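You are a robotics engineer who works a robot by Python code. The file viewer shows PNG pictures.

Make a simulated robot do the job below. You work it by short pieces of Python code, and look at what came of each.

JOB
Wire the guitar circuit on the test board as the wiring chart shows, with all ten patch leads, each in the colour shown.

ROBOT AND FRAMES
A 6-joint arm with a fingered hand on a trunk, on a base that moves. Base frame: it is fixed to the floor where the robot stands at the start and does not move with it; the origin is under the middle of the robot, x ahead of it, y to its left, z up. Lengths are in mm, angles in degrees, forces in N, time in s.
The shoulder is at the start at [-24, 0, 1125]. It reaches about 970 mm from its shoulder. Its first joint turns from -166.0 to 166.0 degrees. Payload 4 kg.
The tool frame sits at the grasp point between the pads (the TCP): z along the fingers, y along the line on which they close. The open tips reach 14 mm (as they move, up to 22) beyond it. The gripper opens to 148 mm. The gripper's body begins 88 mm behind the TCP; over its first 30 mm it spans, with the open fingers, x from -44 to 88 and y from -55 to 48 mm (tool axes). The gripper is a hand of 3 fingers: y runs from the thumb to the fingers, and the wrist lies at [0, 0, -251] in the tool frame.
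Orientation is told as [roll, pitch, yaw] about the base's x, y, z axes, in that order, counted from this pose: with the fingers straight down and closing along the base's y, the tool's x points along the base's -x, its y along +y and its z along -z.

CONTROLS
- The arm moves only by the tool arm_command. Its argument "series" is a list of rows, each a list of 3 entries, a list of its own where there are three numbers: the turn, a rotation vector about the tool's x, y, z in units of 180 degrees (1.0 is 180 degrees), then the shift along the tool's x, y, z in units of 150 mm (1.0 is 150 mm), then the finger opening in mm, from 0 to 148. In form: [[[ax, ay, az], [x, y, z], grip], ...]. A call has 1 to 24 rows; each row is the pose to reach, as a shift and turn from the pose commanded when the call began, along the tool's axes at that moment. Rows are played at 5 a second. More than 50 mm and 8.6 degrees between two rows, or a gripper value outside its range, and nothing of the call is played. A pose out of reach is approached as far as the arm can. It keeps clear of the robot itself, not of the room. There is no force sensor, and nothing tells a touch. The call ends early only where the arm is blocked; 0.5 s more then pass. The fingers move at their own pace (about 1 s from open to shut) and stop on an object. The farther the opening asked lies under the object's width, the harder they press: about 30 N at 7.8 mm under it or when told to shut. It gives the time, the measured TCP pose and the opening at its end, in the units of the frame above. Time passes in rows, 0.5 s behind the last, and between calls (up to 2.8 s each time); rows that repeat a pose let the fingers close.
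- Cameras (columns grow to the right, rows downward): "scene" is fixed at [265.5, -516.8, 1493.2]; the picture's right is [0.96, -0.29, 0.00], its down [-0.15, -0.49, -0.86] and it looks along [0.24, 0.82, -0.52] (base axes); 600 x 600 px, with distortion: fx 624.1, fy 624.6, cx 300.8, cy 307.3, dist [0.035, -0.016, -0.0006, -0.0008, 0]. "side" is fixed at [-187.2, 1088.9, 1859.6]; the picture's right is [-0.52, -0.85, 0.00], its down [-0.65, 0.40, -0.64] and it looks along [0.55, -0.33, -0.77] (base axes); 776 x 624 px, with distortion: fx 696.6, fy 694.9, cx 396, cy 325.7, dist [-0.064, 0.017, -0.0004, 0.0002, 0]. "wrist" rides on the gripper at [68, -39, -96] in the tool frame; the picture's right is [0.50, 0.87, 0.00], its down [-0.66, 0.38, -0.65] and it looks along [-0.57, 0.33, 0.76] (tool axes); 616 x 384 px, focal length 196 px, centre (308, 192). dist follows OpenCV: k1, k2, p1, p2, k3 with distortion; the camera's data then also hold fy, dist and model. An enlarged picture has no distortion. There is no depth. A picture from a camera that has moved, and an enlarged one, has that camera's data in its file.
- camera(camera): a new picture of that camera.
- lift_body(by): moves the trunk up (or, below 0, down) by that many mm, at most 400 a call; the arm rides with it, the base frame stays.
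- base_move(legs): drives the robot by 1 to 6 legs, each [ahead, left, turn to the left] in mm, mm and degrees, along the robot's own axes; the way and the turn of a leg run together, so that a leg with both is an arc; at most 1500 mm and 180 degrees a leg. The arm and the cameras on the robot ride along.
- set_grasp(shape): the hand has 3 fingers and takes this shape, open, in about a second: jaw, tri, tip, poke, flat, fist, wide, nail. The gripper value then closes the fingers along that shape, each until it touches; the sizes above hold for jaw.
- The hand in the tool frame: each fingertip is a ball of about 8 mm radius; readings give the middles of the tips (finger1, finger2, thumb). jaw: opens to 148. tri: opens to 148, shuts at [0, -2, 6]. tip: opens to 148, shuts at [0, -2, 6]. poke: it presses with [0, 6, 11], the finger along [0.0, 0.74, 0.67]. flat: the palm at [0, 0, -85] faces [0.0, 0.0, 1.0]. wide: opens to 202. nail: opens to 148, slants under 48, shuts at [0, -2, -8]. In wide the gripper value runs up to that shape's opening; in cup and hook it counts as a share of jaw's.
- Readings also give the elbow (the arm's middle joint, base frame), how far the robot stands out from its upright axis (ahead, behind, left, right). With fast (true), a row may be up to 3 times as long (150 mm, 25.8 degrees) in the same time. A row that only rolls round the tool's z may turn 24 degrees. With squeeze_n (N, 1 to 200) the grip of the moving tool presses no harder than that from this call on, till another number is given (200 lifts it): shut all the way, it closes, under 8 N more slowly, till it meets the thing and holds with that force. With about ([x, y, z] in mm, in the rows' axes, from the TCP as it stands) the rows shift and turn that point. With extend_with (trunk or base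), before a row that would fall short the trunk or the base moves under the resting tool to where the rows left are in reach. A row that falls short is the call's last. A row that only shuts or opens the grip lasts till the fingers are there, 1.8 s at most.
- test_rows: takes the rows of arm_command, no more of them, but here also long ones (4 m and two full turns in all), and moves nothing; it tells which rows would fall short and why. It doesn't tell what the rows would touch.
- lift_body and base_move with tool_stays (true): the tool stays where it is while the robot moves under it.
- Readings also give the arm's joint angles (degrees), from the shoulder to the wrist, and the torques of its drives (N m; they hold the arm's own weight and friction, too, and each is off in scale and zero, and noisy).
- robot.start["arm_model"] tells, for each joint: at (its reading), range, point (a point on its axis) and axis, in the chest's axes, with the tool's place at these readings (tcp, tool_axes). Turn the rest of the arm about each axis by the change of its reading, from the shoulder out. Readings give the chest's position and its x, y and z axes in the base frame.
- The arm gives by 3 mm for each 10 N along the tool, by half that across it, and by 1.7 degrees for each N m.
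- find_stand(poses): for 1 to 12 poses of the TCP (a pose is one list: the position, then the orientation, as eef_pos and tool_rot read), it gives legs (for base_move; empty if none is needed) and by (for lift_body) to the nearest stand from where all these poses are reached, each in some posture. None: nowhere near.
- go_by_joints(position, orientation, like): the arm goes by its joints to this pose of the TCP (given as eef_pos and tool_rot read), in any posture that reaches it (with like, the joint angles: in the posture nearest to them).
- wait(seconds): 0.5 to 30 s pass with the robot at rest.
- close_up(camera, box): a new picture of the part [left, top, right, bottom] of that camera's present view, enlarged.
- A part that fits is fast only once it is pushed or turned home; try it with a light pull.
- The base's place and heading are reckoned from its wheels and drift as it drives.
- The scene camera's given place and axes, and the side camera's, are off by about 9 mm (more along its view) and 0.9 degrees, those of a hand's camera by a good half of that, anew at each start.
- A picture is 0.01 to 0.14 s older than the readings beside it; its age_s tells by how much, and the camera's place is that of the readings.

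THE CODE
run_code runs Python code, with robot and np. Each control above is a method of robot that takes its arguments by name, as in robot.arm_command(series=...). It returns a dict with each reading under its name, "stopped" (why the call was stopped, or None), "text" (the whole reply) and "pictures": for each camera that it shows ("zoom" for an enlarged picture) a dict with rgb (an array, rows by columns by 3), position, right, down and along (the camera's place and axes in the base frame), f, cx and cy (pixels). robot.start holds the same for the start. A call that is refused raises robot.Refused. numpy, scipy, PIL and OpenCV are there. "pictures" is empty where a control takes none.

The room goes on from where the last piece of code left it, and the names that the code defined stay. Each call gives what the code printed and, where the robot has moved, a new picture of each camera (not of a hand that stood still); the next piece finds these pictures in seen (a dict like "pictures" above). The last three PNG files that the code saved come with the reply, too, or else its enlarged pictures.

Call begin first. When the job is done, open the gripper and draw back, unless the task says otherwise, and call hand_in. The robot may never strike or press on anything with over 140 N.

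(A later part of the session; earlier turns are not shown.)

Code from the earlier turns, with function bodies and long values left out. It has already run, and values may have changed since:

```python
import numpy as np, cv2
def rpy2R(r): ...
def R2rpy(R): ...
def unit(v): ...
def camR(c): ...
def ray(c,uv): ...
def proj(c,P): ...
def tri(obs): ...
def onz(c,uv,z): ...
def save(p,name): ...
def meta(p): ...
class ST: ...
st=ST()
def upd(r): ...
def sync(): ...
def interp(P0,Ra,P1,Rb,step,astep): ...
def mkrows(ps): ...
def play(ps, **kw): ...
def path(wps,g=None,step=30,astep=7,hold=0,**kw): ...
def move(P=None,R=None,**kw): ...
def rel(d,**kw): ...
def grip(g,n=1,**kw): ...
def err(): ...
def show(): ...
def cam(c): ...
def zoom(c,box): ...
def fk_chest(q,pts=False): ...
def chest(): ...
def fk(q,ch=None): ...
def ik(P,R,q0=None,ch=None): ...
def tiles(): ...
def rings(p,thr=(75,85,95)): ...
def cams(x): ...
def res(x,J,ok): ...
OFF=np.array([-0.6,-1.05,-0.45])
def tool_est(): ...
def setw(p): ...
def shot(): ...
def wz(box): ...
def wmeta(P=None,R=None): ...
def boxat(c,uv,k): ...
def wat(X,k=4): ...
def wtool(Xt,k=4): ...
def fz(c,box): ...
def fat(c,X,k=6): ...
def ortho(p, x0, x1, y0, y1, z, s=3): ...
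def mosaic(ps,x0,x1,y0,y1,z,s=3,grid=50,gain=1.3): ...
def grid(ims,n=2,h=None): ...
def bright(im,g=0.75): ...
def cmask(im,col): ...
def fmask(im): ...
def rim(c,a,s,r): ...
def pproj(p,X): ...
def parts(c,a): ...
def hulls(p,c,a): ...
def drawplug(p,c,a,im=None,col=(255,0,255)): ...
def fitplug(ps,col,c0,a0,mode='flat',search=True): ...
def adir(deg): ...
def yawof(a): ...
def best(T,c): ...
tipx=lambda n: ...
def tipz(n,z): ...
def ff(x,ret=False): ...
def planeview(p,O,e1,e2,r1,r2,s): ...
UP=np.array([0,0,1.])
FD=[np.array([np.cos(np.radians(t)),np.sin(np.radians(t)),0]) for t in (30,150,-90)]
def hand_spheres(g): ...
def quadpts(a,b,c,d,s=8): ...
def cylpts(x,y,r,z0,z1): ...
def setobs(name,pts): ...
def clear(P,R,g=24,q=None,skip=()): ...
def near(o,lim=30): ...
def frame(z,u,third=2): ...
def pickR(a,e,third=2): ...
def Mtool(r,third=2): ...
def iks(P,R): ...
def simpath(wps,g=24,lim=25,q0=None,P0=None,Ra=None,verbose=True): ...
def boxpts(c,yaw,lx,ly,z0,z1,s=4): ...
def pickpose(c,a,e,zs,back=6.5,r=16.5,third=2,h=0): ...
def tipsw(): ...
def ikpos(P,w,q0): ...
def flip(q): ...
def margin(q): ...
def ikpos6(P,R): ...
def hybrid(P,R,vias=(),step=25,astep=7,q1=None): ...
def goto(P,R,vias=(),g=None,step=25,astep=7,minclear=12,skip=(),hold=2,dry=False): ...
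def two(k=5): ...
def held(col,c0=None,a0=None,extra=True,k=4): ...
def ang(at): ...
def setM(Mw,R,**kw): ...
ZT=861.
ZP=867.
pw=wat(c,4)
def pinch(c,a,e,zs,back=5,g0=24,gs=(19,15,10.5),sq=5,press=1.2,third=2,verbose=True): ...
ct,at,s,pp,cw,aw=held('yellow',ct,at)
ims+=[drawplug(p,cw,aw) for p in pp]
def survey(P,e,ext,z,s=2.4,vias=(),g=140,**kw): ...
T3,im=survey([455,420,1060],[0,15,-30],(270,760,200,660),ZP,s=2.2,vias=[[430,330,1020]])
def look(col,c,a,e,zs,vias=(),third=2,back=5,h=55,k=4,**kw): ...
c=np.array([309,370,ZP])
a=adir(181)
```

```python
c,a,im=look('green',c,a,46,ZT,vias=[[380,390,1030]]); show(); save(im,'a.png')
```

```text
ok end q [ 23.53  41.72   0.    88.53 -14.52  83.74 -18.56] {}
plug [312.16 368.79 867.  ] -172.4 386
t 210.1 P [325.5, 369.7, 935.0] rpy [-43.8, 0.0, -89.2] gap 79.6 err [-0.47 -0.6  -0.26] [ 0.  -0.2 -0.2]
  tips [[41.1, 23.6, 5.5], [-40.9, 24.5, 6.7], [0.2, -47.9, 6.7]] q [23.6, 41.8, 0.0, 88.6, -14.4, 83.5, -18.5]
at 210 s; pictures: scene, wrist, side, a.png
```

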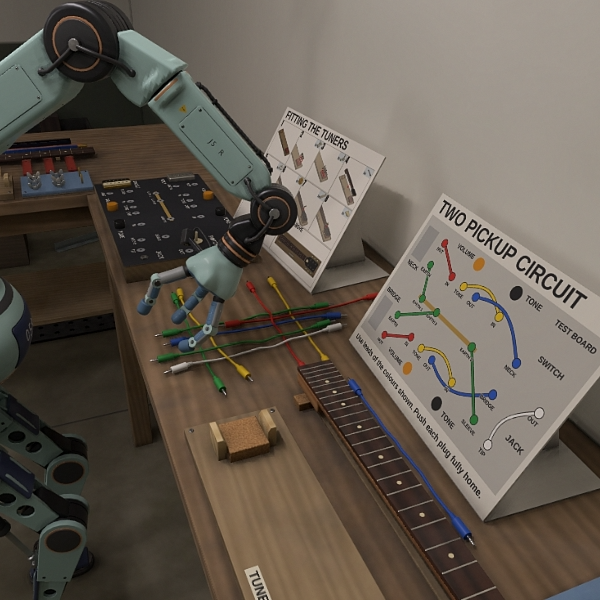

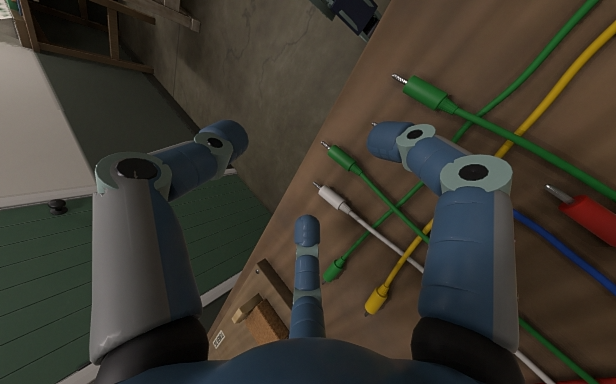

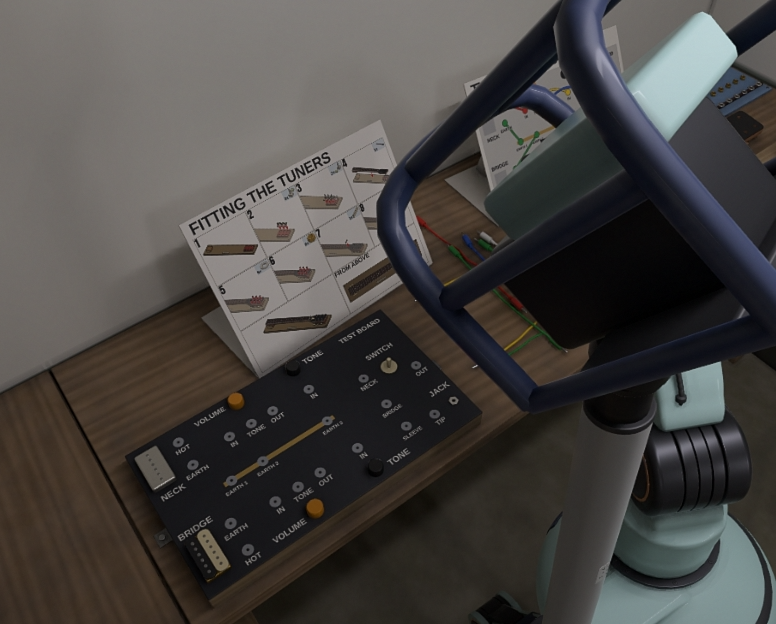

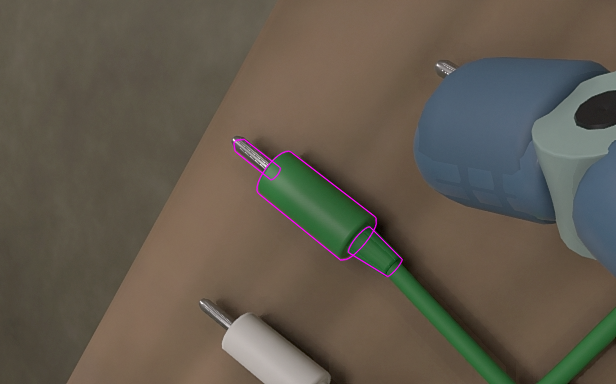

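```python
pinch(c,a,45,ZT,back=5,g0=23)
rel([2,0,30],step=5,hold=2); show()
def heldpic(col,e,ct=None,at=None):
    at=np.array([0,-np.sin(np.radians(e)),np.cos(np.radians(e))]) if at is None else at
    ct=np.array([0,6.6,6])+at*5.5+2.3*np.array([0,at[2],-at[1]]) if ct is None else ct
    ct,at,s,pp,cw,aw=held(col,ct,at); off=(ct-[0,6.6,6])@np.array([0,at[2],-at[1]]); al=(ct-[0,6.6,6])@at
    print('in hand',ct,np.round(ang(at),1),'off %.1f along %.1f'%(off,al),round(s)); ims=[drawplug(p,cw,aw) for p in pp]
    return ct,at,grid([im if im.shape[0]==384 else im[108:492,108:492] for im in ims],2,384)
ct,at,im=heldpic('green',45); save(im,'a.png')
```

```text
down [0.11 0.45 2.41] [870.19 874.98 892.61]
19 18.0 [-0.19 -0.34  1.32] [870.32 870.11 887.5 ] [[15.4, 8.5, 5.6], [-14.9, 8.5, 5.9], [-0.1, -16.3, 6.2]]
15 15.3 [-0.29 -0.23 -0.37] [868.28 867.71 884.81] [[13.5, 8.3, 5.3], [-13.8, 7.9, 6.5], [0.4, -14.9, 5.2]]
10.5 13.4 [-0.37 -0.26 -0.6 ] [870.43 869.79 881.46] [[11.7, 5.7, 4.3], [-11.1, 5.5, 5.4], [-0.5, -10.2, 4.6]]
t 219.3 P [318.5, 369.8, 908.0] rpy [-45.0, 0.0, -82.3] gap 13.4 err [-0.17 -0.56 -0.1 ] [0.   0.   0.13]
  tips [[11.7, 5.7, 4.3], [-11.1, 5.5, 5.4], [-0.5, -10.2, 4.6]] q [21.7, 43.5, 0.0, 91.4, -18.5, 79.1, -19.9]
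in hand [ 0.46  1.3  10.2 ] [47.9  0.5] off -0.4 along 6.8 183
at 219 s; pictures: scene, wrist, side, a.png
```

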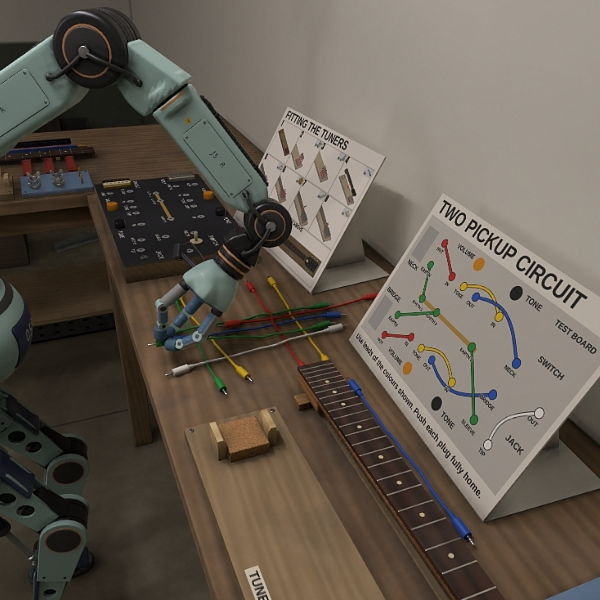

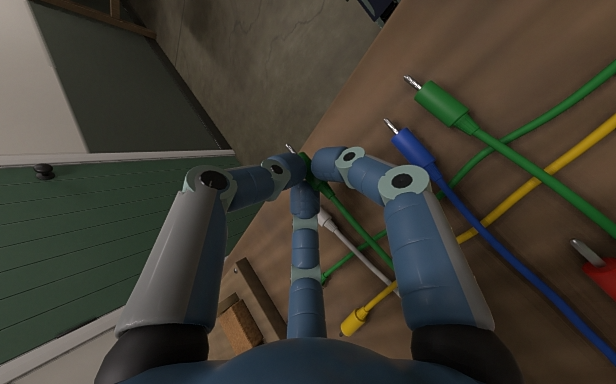

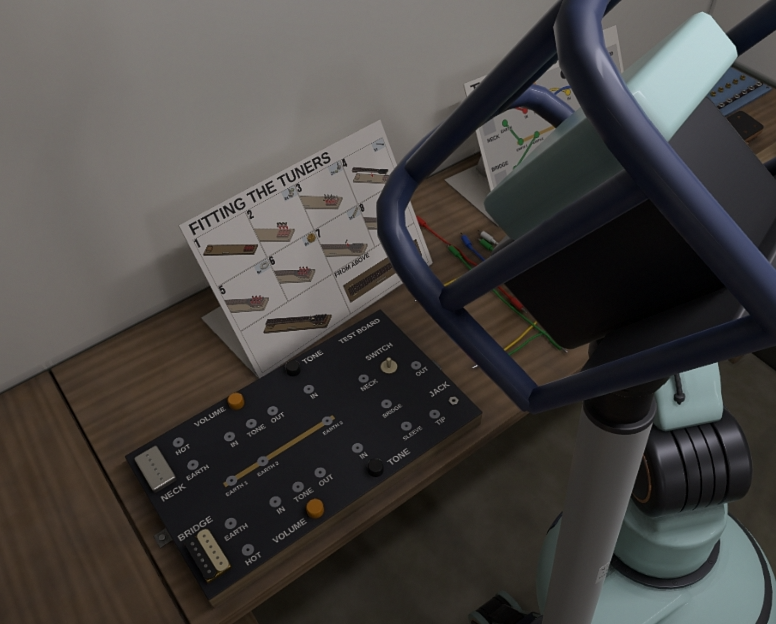

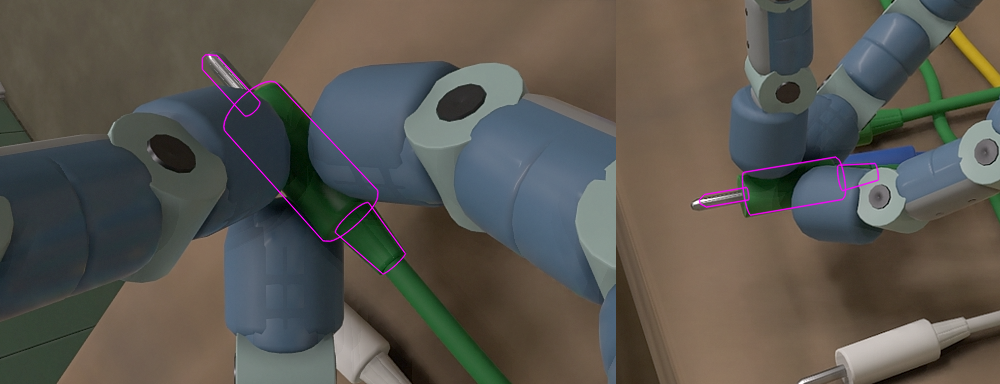

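```python
wps=[([345,372,990],pickR(adir(180),45)),([400,380,1080],pickR(adir(160),45)),([455,395,1150],pickR(adir(130),45)),([470,420,1220],pickR(adir(100),45))]
ok,q,w,qs=simpath(wps,12)
if ok:
    path(wps,step=14,astep=5,hold=3); show()
    ct,at,im=heldpic('green',45,ct,at); save(grid([im,bright(fz('scene',[130,100,430,400]))],2,384),'a.png')
```

```text
IK trouble at [ 400.  380. 1080.] [ 26.16  43.18   0.    59.37  -2.12 115.    -7.57] 1.3
  BAD end q [ 36.36  34.12   0.    54.05  38.08 115.    50.68] {}
at 219 s; pictures: none, as the robot has not moved
```

```python
wps=[([340,372,970],pickR(adir(170),48)),([395,380,1060],pickR(adir(135),55)),([450,395,1140],pickR(adir(105),55)),([470,430,1220],pickR(adir(85),50))]
ok,q,w,qs=simpath(wps,12); print(np.abs(qs).max(0))
if ok:
    path(wps,step=14,astep=5,hold=3); show()
    ct,at,im=heldpic('green',45,ct,at); save(grid([im,bright(fz('scene',[130,100,430,400]))],2,384),'a.png')
```

```text
ok end q [ 36.96  26.26   0.    65.31  38.58 103.89  59.51] {}
[ 36.96  42.22   0.    88.94  38.58 104.87  59.51]
t 226.1 P [469.1, 428.8, 1221.5] rpy [-40.1, 0.3, 174.9] gap 9.5 err [-0.9 -1.2  1.5] [ 0.07 -0.31 -0.1 ]
  tips [[11.0, 6.0, 6.0], [-11.0, 4.9, 6.2], [0.0, -12.8, 5.7]] q [37.2, 26.2, 0.0, 65.4, 38.7, 103.8, 59.3]
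in hand [ -2.57 -12.05  11.25] [ -3.  -23.9] off -17.3 along 4.9 -38
at 226 s; pictures: scene, wrist, side, a.png
```

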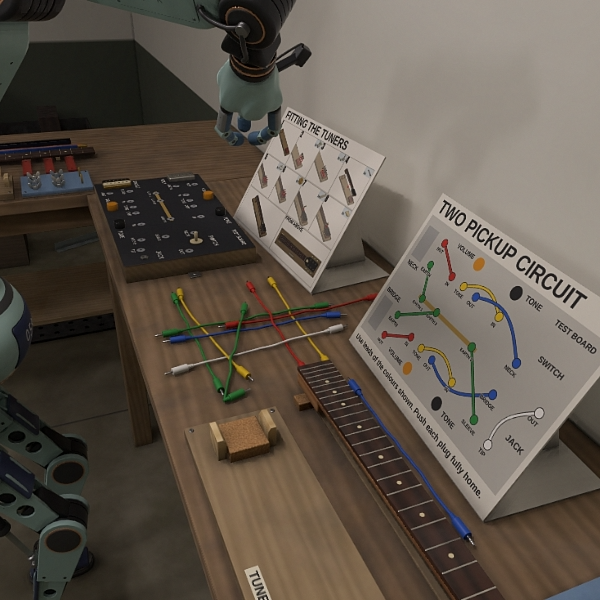

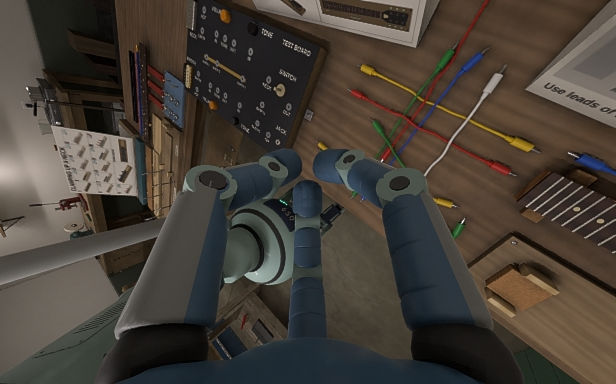

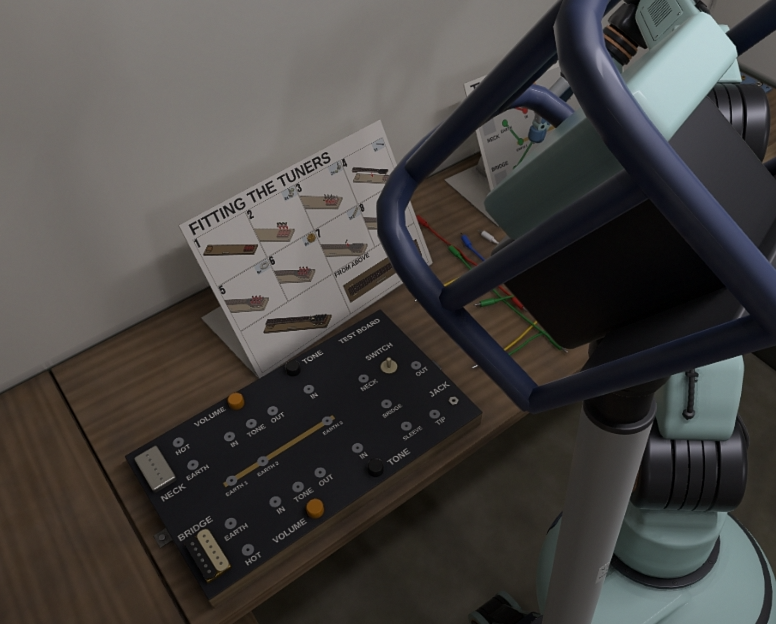

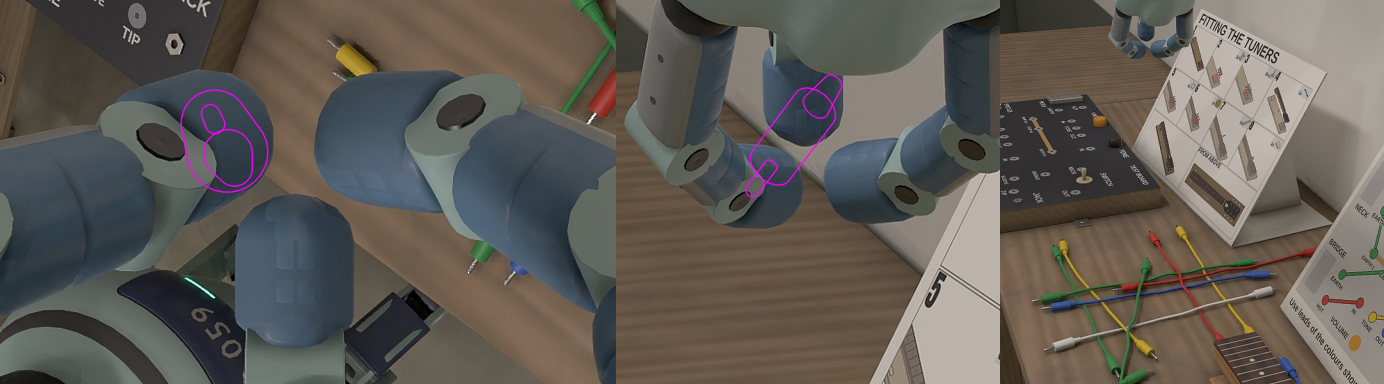

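```python
T3,im=survey([425,410,1060],[0,15,-30],(270,700,170,660),ZP,s=2.2); save(im,'a.png')
```

```text
ok end q [ 24.85  24.01   0.    86.37   4.54  77.73 -86.74] {}
at 234 s; pictures: scene, wrist, side, a.png
```

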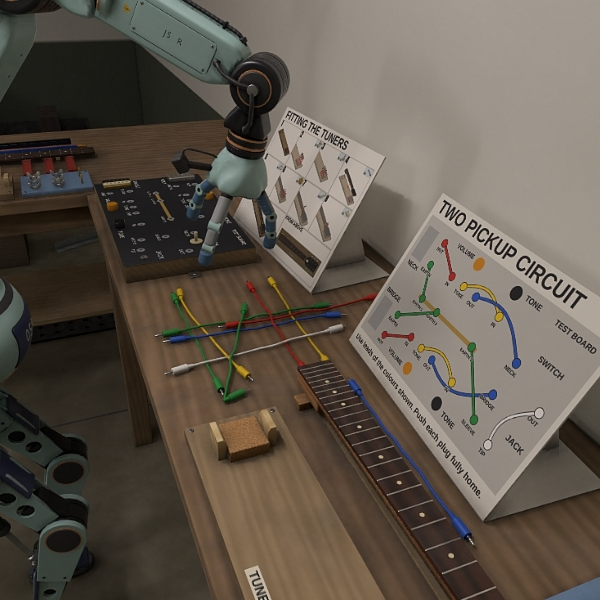

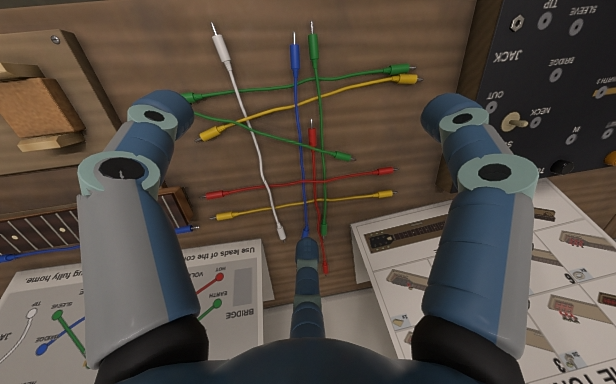

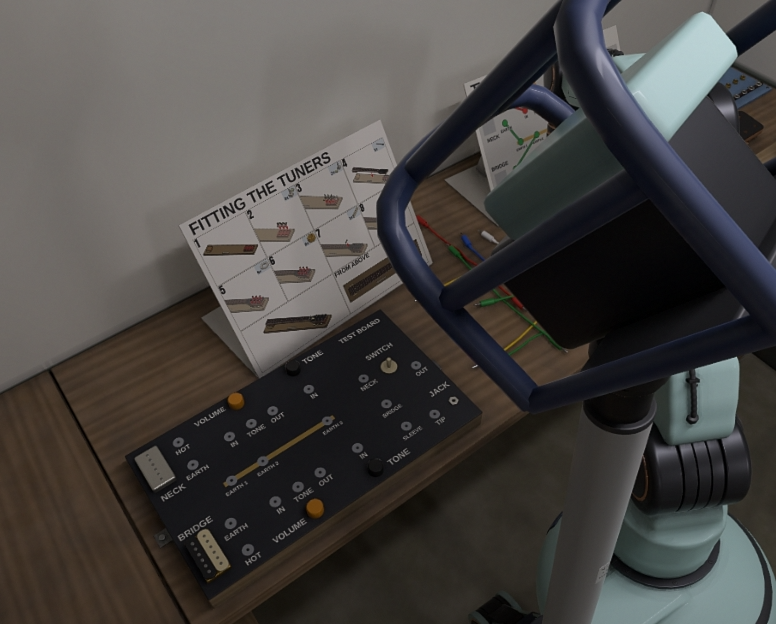

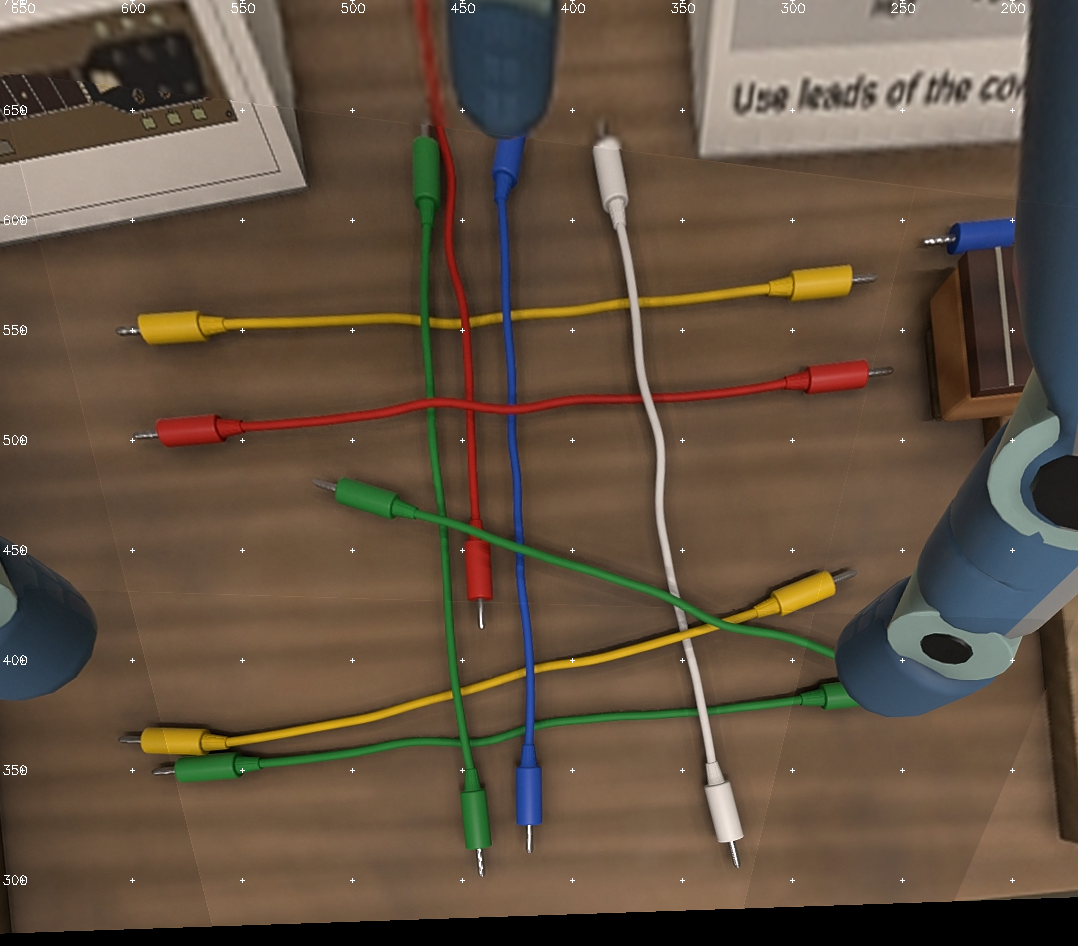

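```python
p1=fz('scene',[190,340,290,440]); 
c=np.array([474,494,ZP]); a=adir(72)
c,a,im=look('green',c,a,40,ZT,vias=[[450,450,1040]])
pw=wat(c,4); ps=fat('scene',c,6)
for pp in ([pw],[pw,best(T3,c)]):
    c1,a1,s=fitplug(pp,'green',c,a,'free'); print(c1,a1,s)
save(grid([bright(p1),drawplug(pw,c1,a1),drawplug(ps,c1,a1)],3,450),'a.png')
```

```text
ok end q [35.14 40.09  0.   98.33 56.22 69.66 34.8 ] {}
plug [472.44 490.95 867.  ] 71.3 403
[472.43 491.   866.94] [0.32 0.95 0.  ] 400.40153684465605
[472.65 490.92 867.54] [ 0.3   0.95 -0.03] 381.6165491252273
at 243 s; pictures: scene, wrist, side, a.png
```

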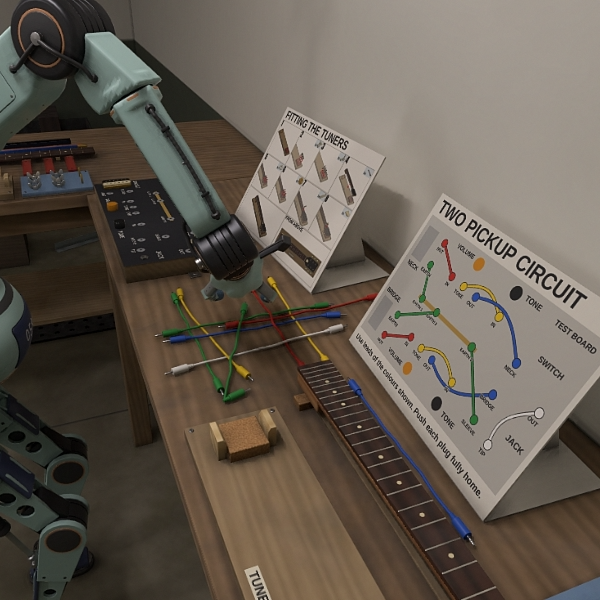

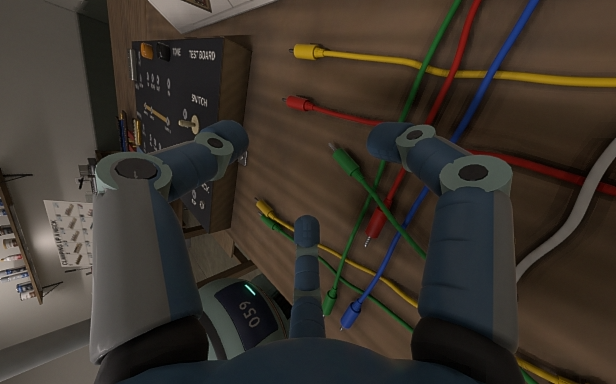

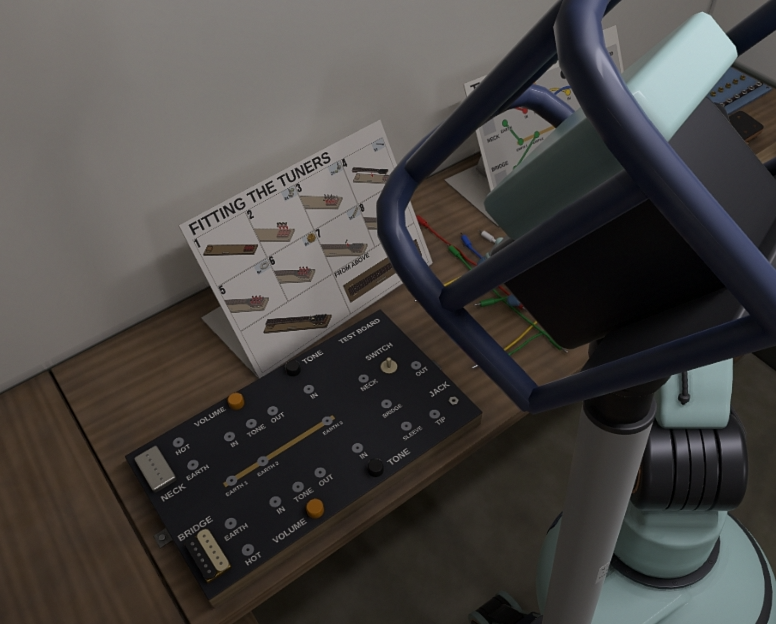

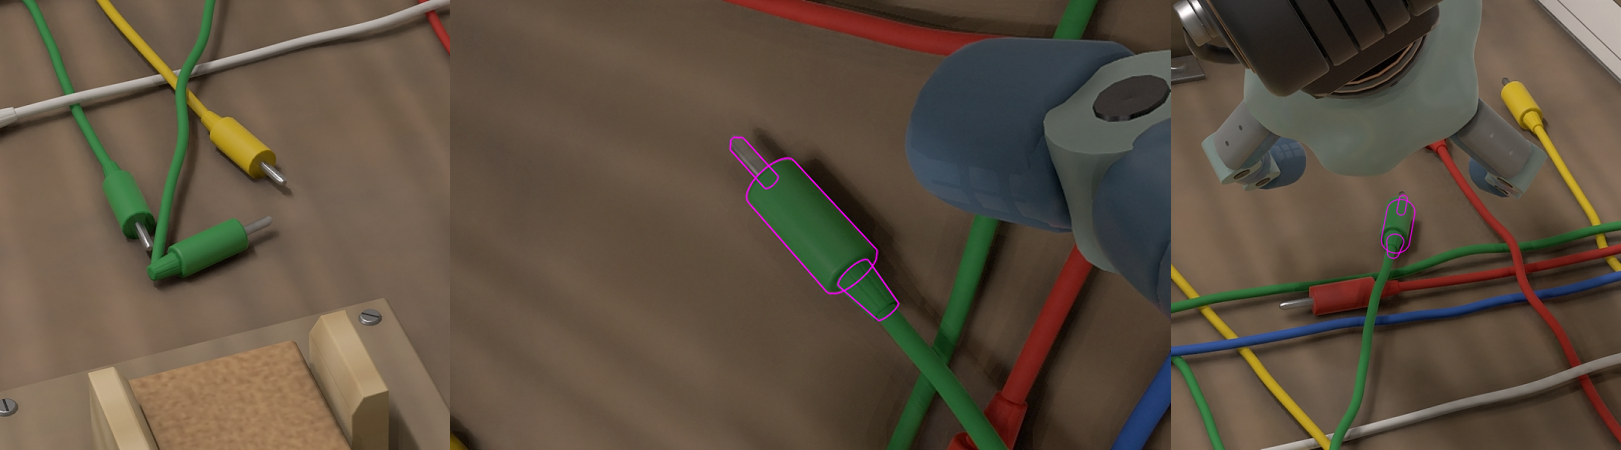

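```python
pinch(c,a,36,ZT,back=5,g0=23,gs=(19,15,10.5),sq=5)
ims=[]; ct=at=None
def hp(col,e,ct=None,at=None):
    at=np.array([0,-np.sin(np.radians(e)),np.cos(np.radians(e))]) if at is None else at
    ct=np.array([0,6.6,6])+at*5.5+2.3*np.array([0,at[2],-at[1]]) if ct is None else ct
    ct,at,s,pp,cw,aw=held(col,ct,at,extra=False,k=5); off=(ct-[0,6.6,6])@np.array([0,at[2],-at[1]]); al=(ct-[0,6.6,6])@at
    print('t',st.r['t'],'z %.0f'%st.P[2],'gap',st.r['finger_gap'],st.r['fingertips'],'in hand',ct,np.round(ang(at),1),'off %.1f along %.1f'%(off,al),round(s))
    return ct,at,drawplug(pp[0],cw,aw)
for d in ([0,0,15],[-2,-5,25],[-3,-10,30],[-3,-10,30]):
    rel(d,step=7,hold=2); ct,at,im=hp('green',36,ct,at); ims.append(im)
    if st.r['finger_gap']<5: break
save(grid(ims,2),'a.png')
```

```text
down [-0.42 -0.8   1.24] [870.84 869.51 893.85]
19 17.4 [-0.33 -1.04  0.54] [871.06 869.41 890.43] [[14.1, 7.3, 4.7], [-15.0, 8.4, 5.9], [0.2, -17.8, 6.2]]
15 14.4 [-1.34 -0.59  0.15] [869.24 867.96 887.1 ] [[14.3, 6.9, 6.3], [-12.5, 8.2, 6.6], [-0.3, -14.9, 5.8]]
10.5 10.5 [-0.39  0.75  0.86] [870.62 869.2  885.87] [[11.4, 5.8, 6.3], [-13.1, 7.0, 7.0], [0.7, -12.8, 5.9]]
t 251.0 z 893 gap 10.6 [[11.4, 5.8, 6.3], [-12.1, 7.0, 6.2], [0.7, -12.8, 5.9]] in hand [ 0.5   5.94 10.06] [40.4  2.2] off 2.1 along 3.5 277
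t 252.8 z 919 gap 10.5 [[11.8, 6.7, 6.6], [-12.3, 7.1, 6.4], [0.7, -12.8, 5.9]] in hand [ 0.1   6.33 10.74] [46.   3.9] off 3.2 along 3.5 268
t 254.6 z 949 gap 10.4 [[11.8, 6.7, 6.6], [-11.2, 6.1, 5.1], [0.7, -12.8, 5.9]] in hand [-0.28  6.44 10.99] [45.1  2. ] off 3.4 along 3.6 271
t 256.3 z 978 gap 10.6 [[10.6, 5.1, 6.5], [-11.6, 7.4, 5.4], [0.7, -12.8, 5.9]] in hand [-0.66  6.57 11.75] [46.5  1.5] off 4.2 along 4.0 263
at 256 s; pictures: scene, wrist, side, a.png
```

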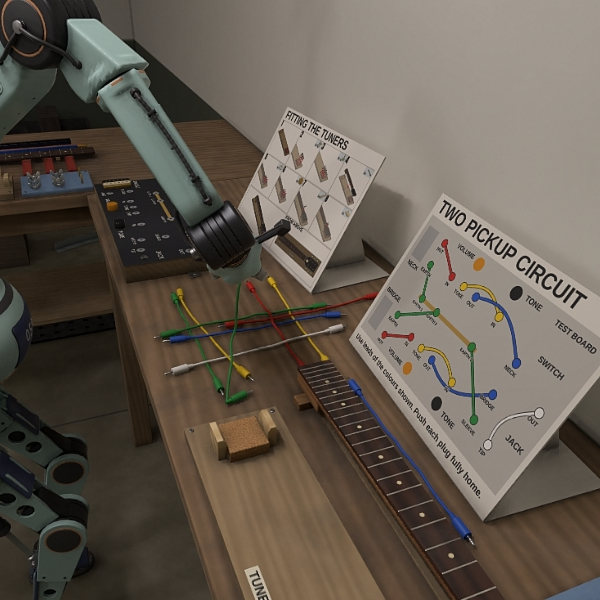

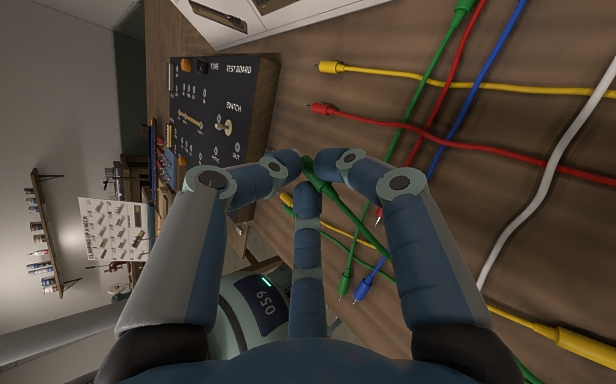

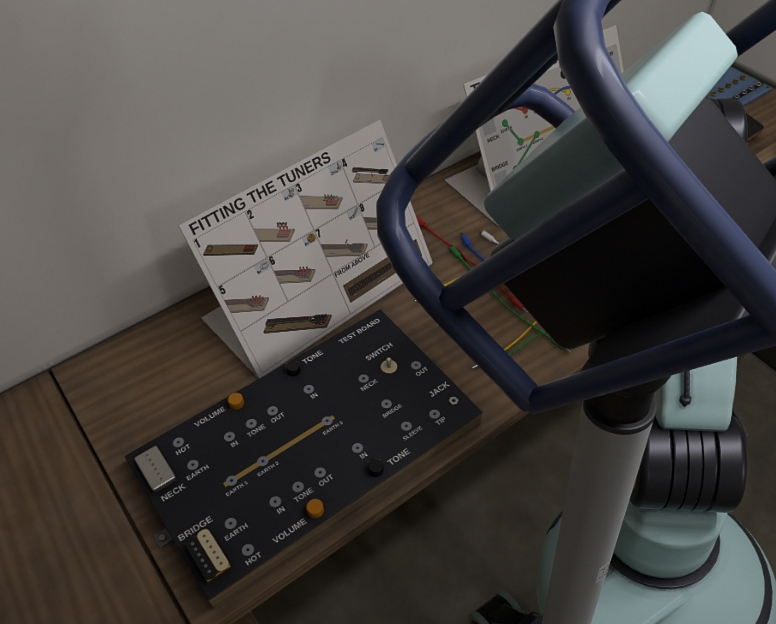

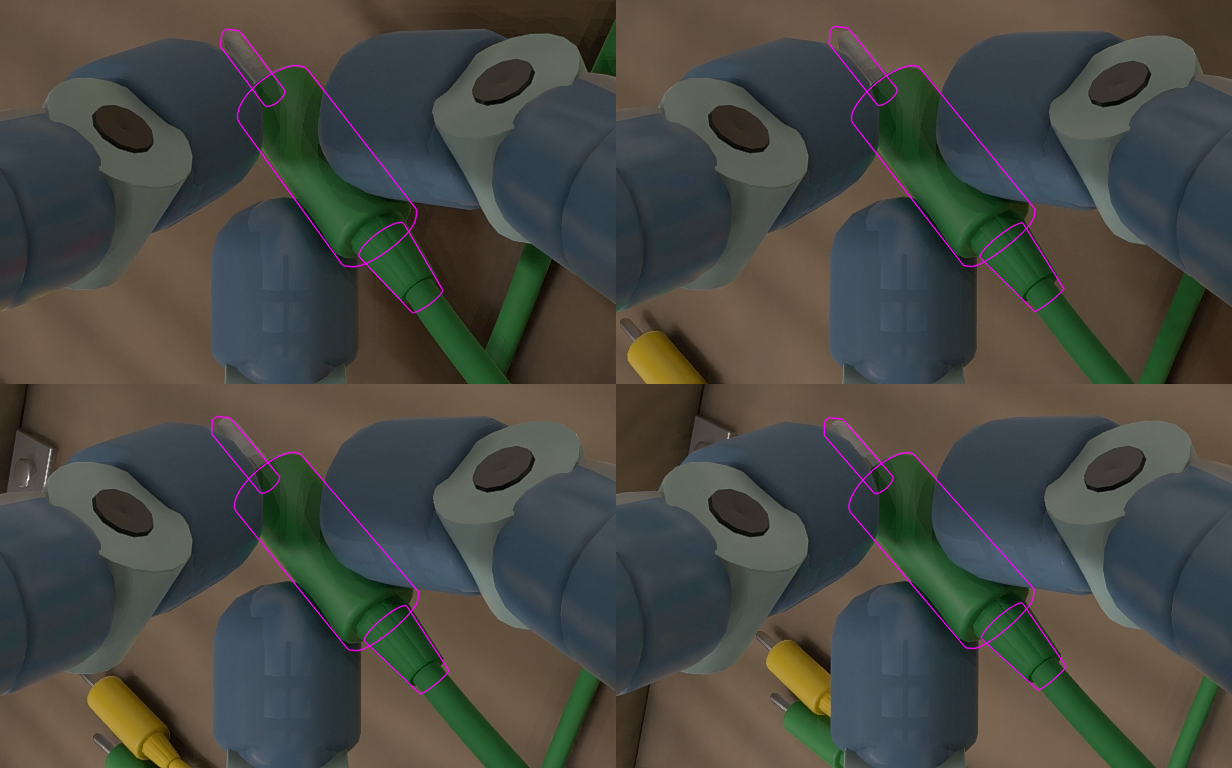

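```python
a=adir(80); R_=pickR(a,44)
Mt=np.array([0,6.6,6])
setM([452,520,930],R_,step=10); setM([450,535,872],R_,step=8,hold=1); grip(26,3); rel([0,0,30],step=12)
c,a,im0=look('green',np.array([451,540,ZP]),a,30,ZT)
pinch(c,a,29,ZT,back=5.5,g0=23,gs=(19,15,11,0),sq=10)
ims=[im0]; ct=at=None
for d in ([0,0,15],[-2,-5,25],[-3,-10,30],[-3,-10,30],[-3,-15,40]):
    rel(d,step=7,hold=2); ct,at,im=hp('green',30,ct,at); ims.append(im)
    if st.r['finger_gap']<5: break
save(grid(ims,2),'a.png')
```

```text
ok end q [33.72 43.58  0.   99.05 57.67 78.54 27.15] {}
plug [450.65 535.31 867.  ] 81.1 408
down [-0.11 -1.92 -0.89] [866.92 867.67 894.06]
19 18.4 [ 0.06 -1.84  0.29] [869.06 868.91 891.04] [[15.2, 8.5, 6.1], [-15.9, 8.6, 6.0], [0.1, -16.8, 6.2]]
15 14.1 [ 0.74 -0.56  0.66] [868.58 868.61 888.85] [[13.6, 8.0, 6.9], [-14.2, 8.3, 6.2], [0.3, -15.2, 6.9]]
11 10.4 [ 0.85 -0.44  0.48] [869.06 869.37 887.77] [[13.5, 7.5, 6.0], [-13.3, 6.7, 6.7], [-0.4, -14.7, 7.4]]
0 4.7 [ 0.75 -0.44  0.38] [874.92 873.33 879.3 ] [[8.6, 1.5, 4.5], [-9.9, 3.0, 5.0], [-0.3, -2.8, 3.2]]
t 273.8 z 893 gap 0.2 [[8.4, 3.1, 7.9], [-9.4, 3.7, 7.4], [0.4, -4.5, 6.3]] in hand [-5.29  3.26 24.41] [ 14.7 -31.6] off 1.2 along 18.7 0
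at 274 s; pictures: scene, wrist, side, a.png
```

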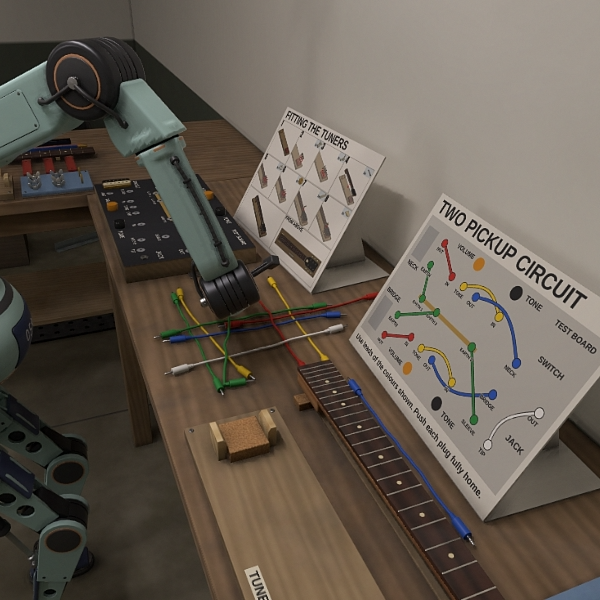

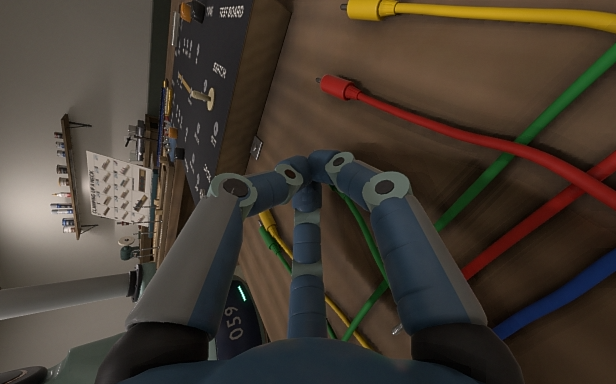

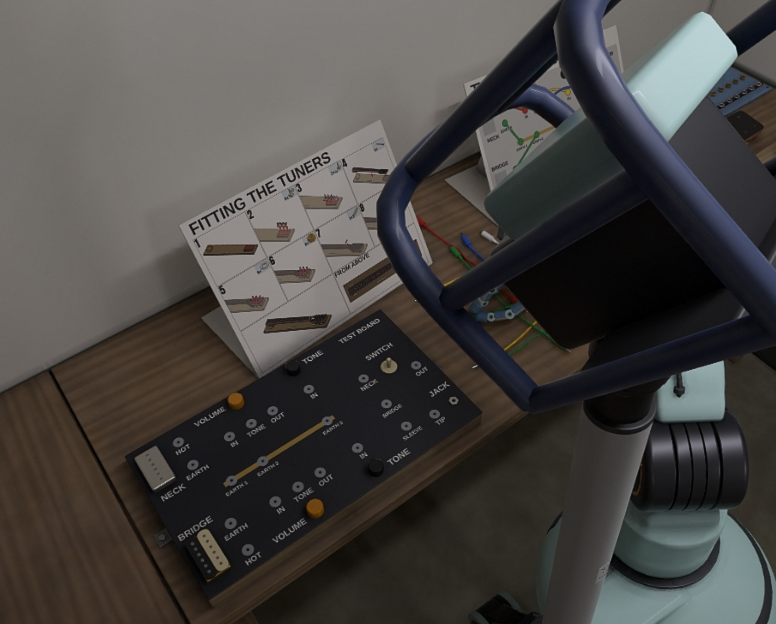

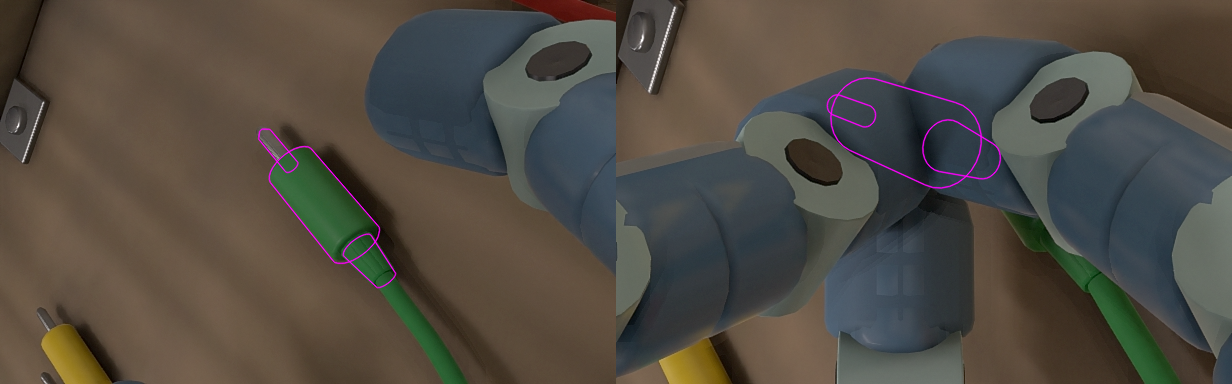

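```python
rel([0,0,25]); grip(70,3)
c=np.array([450.6,535,ZP]); a=adir(81)
pw=wat(c,4); c,a,s=fitplug([pw],'green',c,a); print(c,yawof(a),s)
def topR(a,sgn=1):
    x=a*sgn; z=-UP; return np.c_[x,np.cross(z,x),z]
for sg in (1,-1): print(sg,ikpos6(c+[0,0,40],topR(a,sg)))
Rt=topR(a,-1)
goto(c+[0,0,70],Rt,vias=[c+[0,0,80]],g=40)
upd(robot.set_grasp(shape='nail')); grip(30,6); show()
pw=wat(c,4); c,a,s=fitplug([pw],'green',c,a); print(c,yawof(a),s)
save(grid([drawplug(pw,c,a),bright(fat('scene',st.P,6))],2,500),'a.png')
```

```text
[452.26 535.43 867.  ] 82.05357448391318 385.33753429484835
1 [  7.63  26.81   0.   109.22   1.69  36.45  -1.09]
-1 None
Traceback (most recent call last):
  File "code47", line 9, in <module>
    goto(c+[0,0,70],Rt,vias=[c+[0,0,80]],g=40)
    ~~~~^^^^^^^^^^^^^^^^^^^^^^^^^^^^^^^^^^^^^^
RuntimeError: no IK
at 276 s; pictures: scene, wrist, side, 393_zoom.png
```

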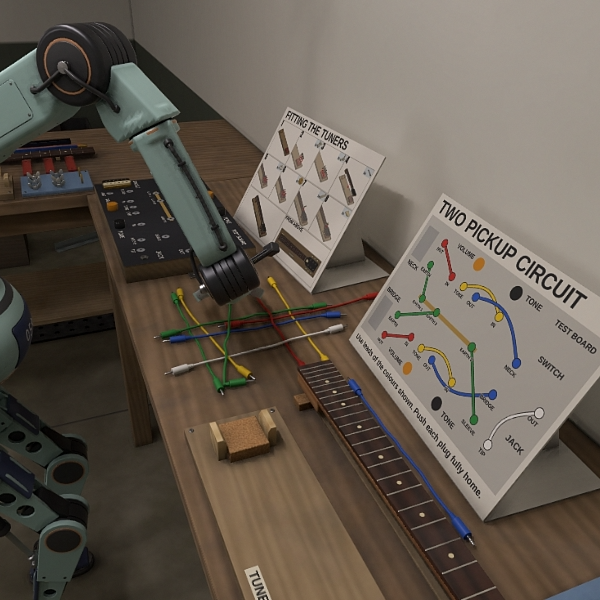

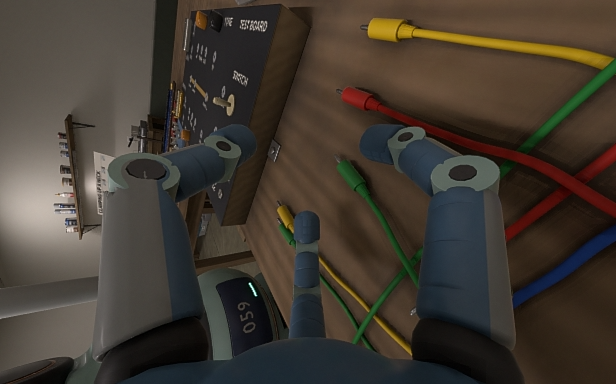

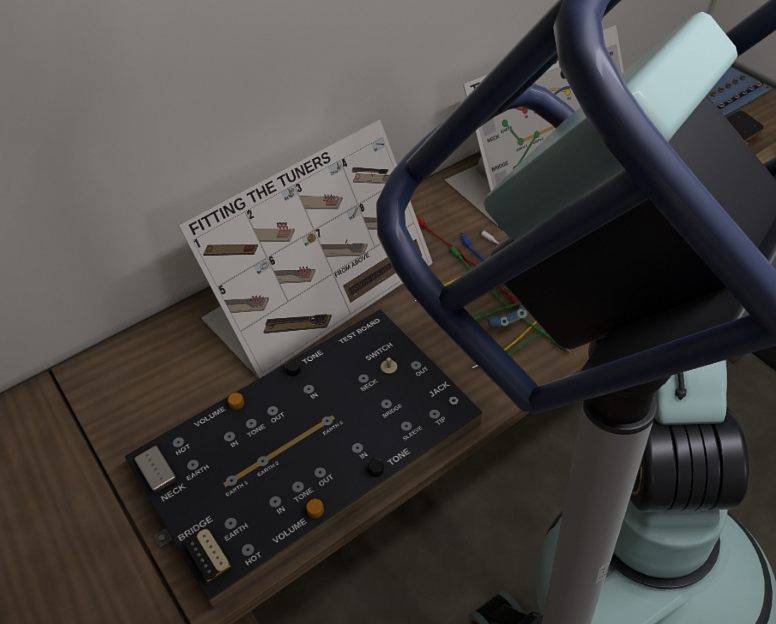

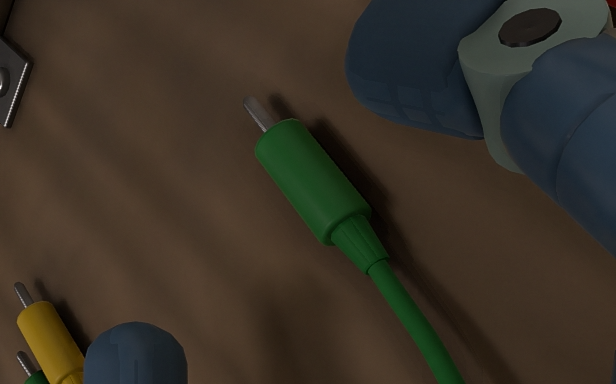

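```python
Rt=topR(a,1)
goto(c+[0,0,70],Rt,vias=[c+[0,0,80]],g=40)
upd(robot.set_grasp(shape='nail')); grip(30,6); show()
pw=wat(c,4); c,a,s=fitplug([pw],'green',c,a); print(c,yawof(a),s); im0=drawplug(pw,c,a)
Rt=topR(a,1)
def topP(c,R,zs,h,tz=-8,ym=-5): return np.r_[(c-R@np.array([0,ym,0]))[:2],zs+8+tz+h]-OFF
move(topP(c,Rt,ZT,12),Rt,step=15,hold=1)
for h in (6,4,3,2,1,0,-1,-2):
    move(topP(c,Rt,ZT,h),hold=1); print(h,err()[0],tipsw()[:,2],st.r['joint torques'][1:4])
    if err()[0][2]>1.3: break
save(grid([im0,bright(wtool([0,-3,-5],4)),bright(fat('scene',st.P,6))],3,384),'a.png')
```

```text
ok end q [  7.7   23.54   0.   108.6    1.57  40.35  -0.99] {}
t 285.2 P [452.9, 534.5, 936.9] rpy [0.0, -0.2, -98.1] gap 30.2 err [ 0.64 -0.93 -0.1 ] [-0.2   0.03 -0.15]
  tips [[20.9, 12.3, -8.0], [-19.1, 12.8, -7.7], [-0.8, -23.3, -7.3]] q [7.8, 23.6, 0.0, 108.5, 1.5, 40.4, -0.9]
[452.79 536.3  867.  ] 81.84465296904078 386.4812577062326
6 [-0.34  0.46  0.35] [875.73 875.57 875.1 ] [-18.08, 0.32, -5.7]
4 [ 0.26 -0.24  0.85] [874.23 874.07 873.6 ] [-17.77, 0.3, -5.46]
3 [-0.74 -0.04  1.25] [873.63 873.47 873.  ] [-17.96, 0.21, -5.55]
2 [-0.04 -1.34 -0.25] [871.13 870.97 870.5 ] [-17.72, 0.27, -5.71]
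1 [-0.84 -1.34 -0.75] [869.63 869.47 869.  ] [-17.81, 0.41, -5.75]
0 [-0.24  0.26 -0.85] [868.53 868.37 867.9 ] [-17.9, 0.24, -5.59]
-1 [-0.24  0.56  0.85] [869.23 869.07 868.6 ] [-17.8, 0.32, -5.53]
-2 [-0.14 -0.74  1.65] [869.03 868.87 868.4 ] [-17.98, 0.39, -5.66]
at 291 s; pictures: scene, wrist, side, a.png
```

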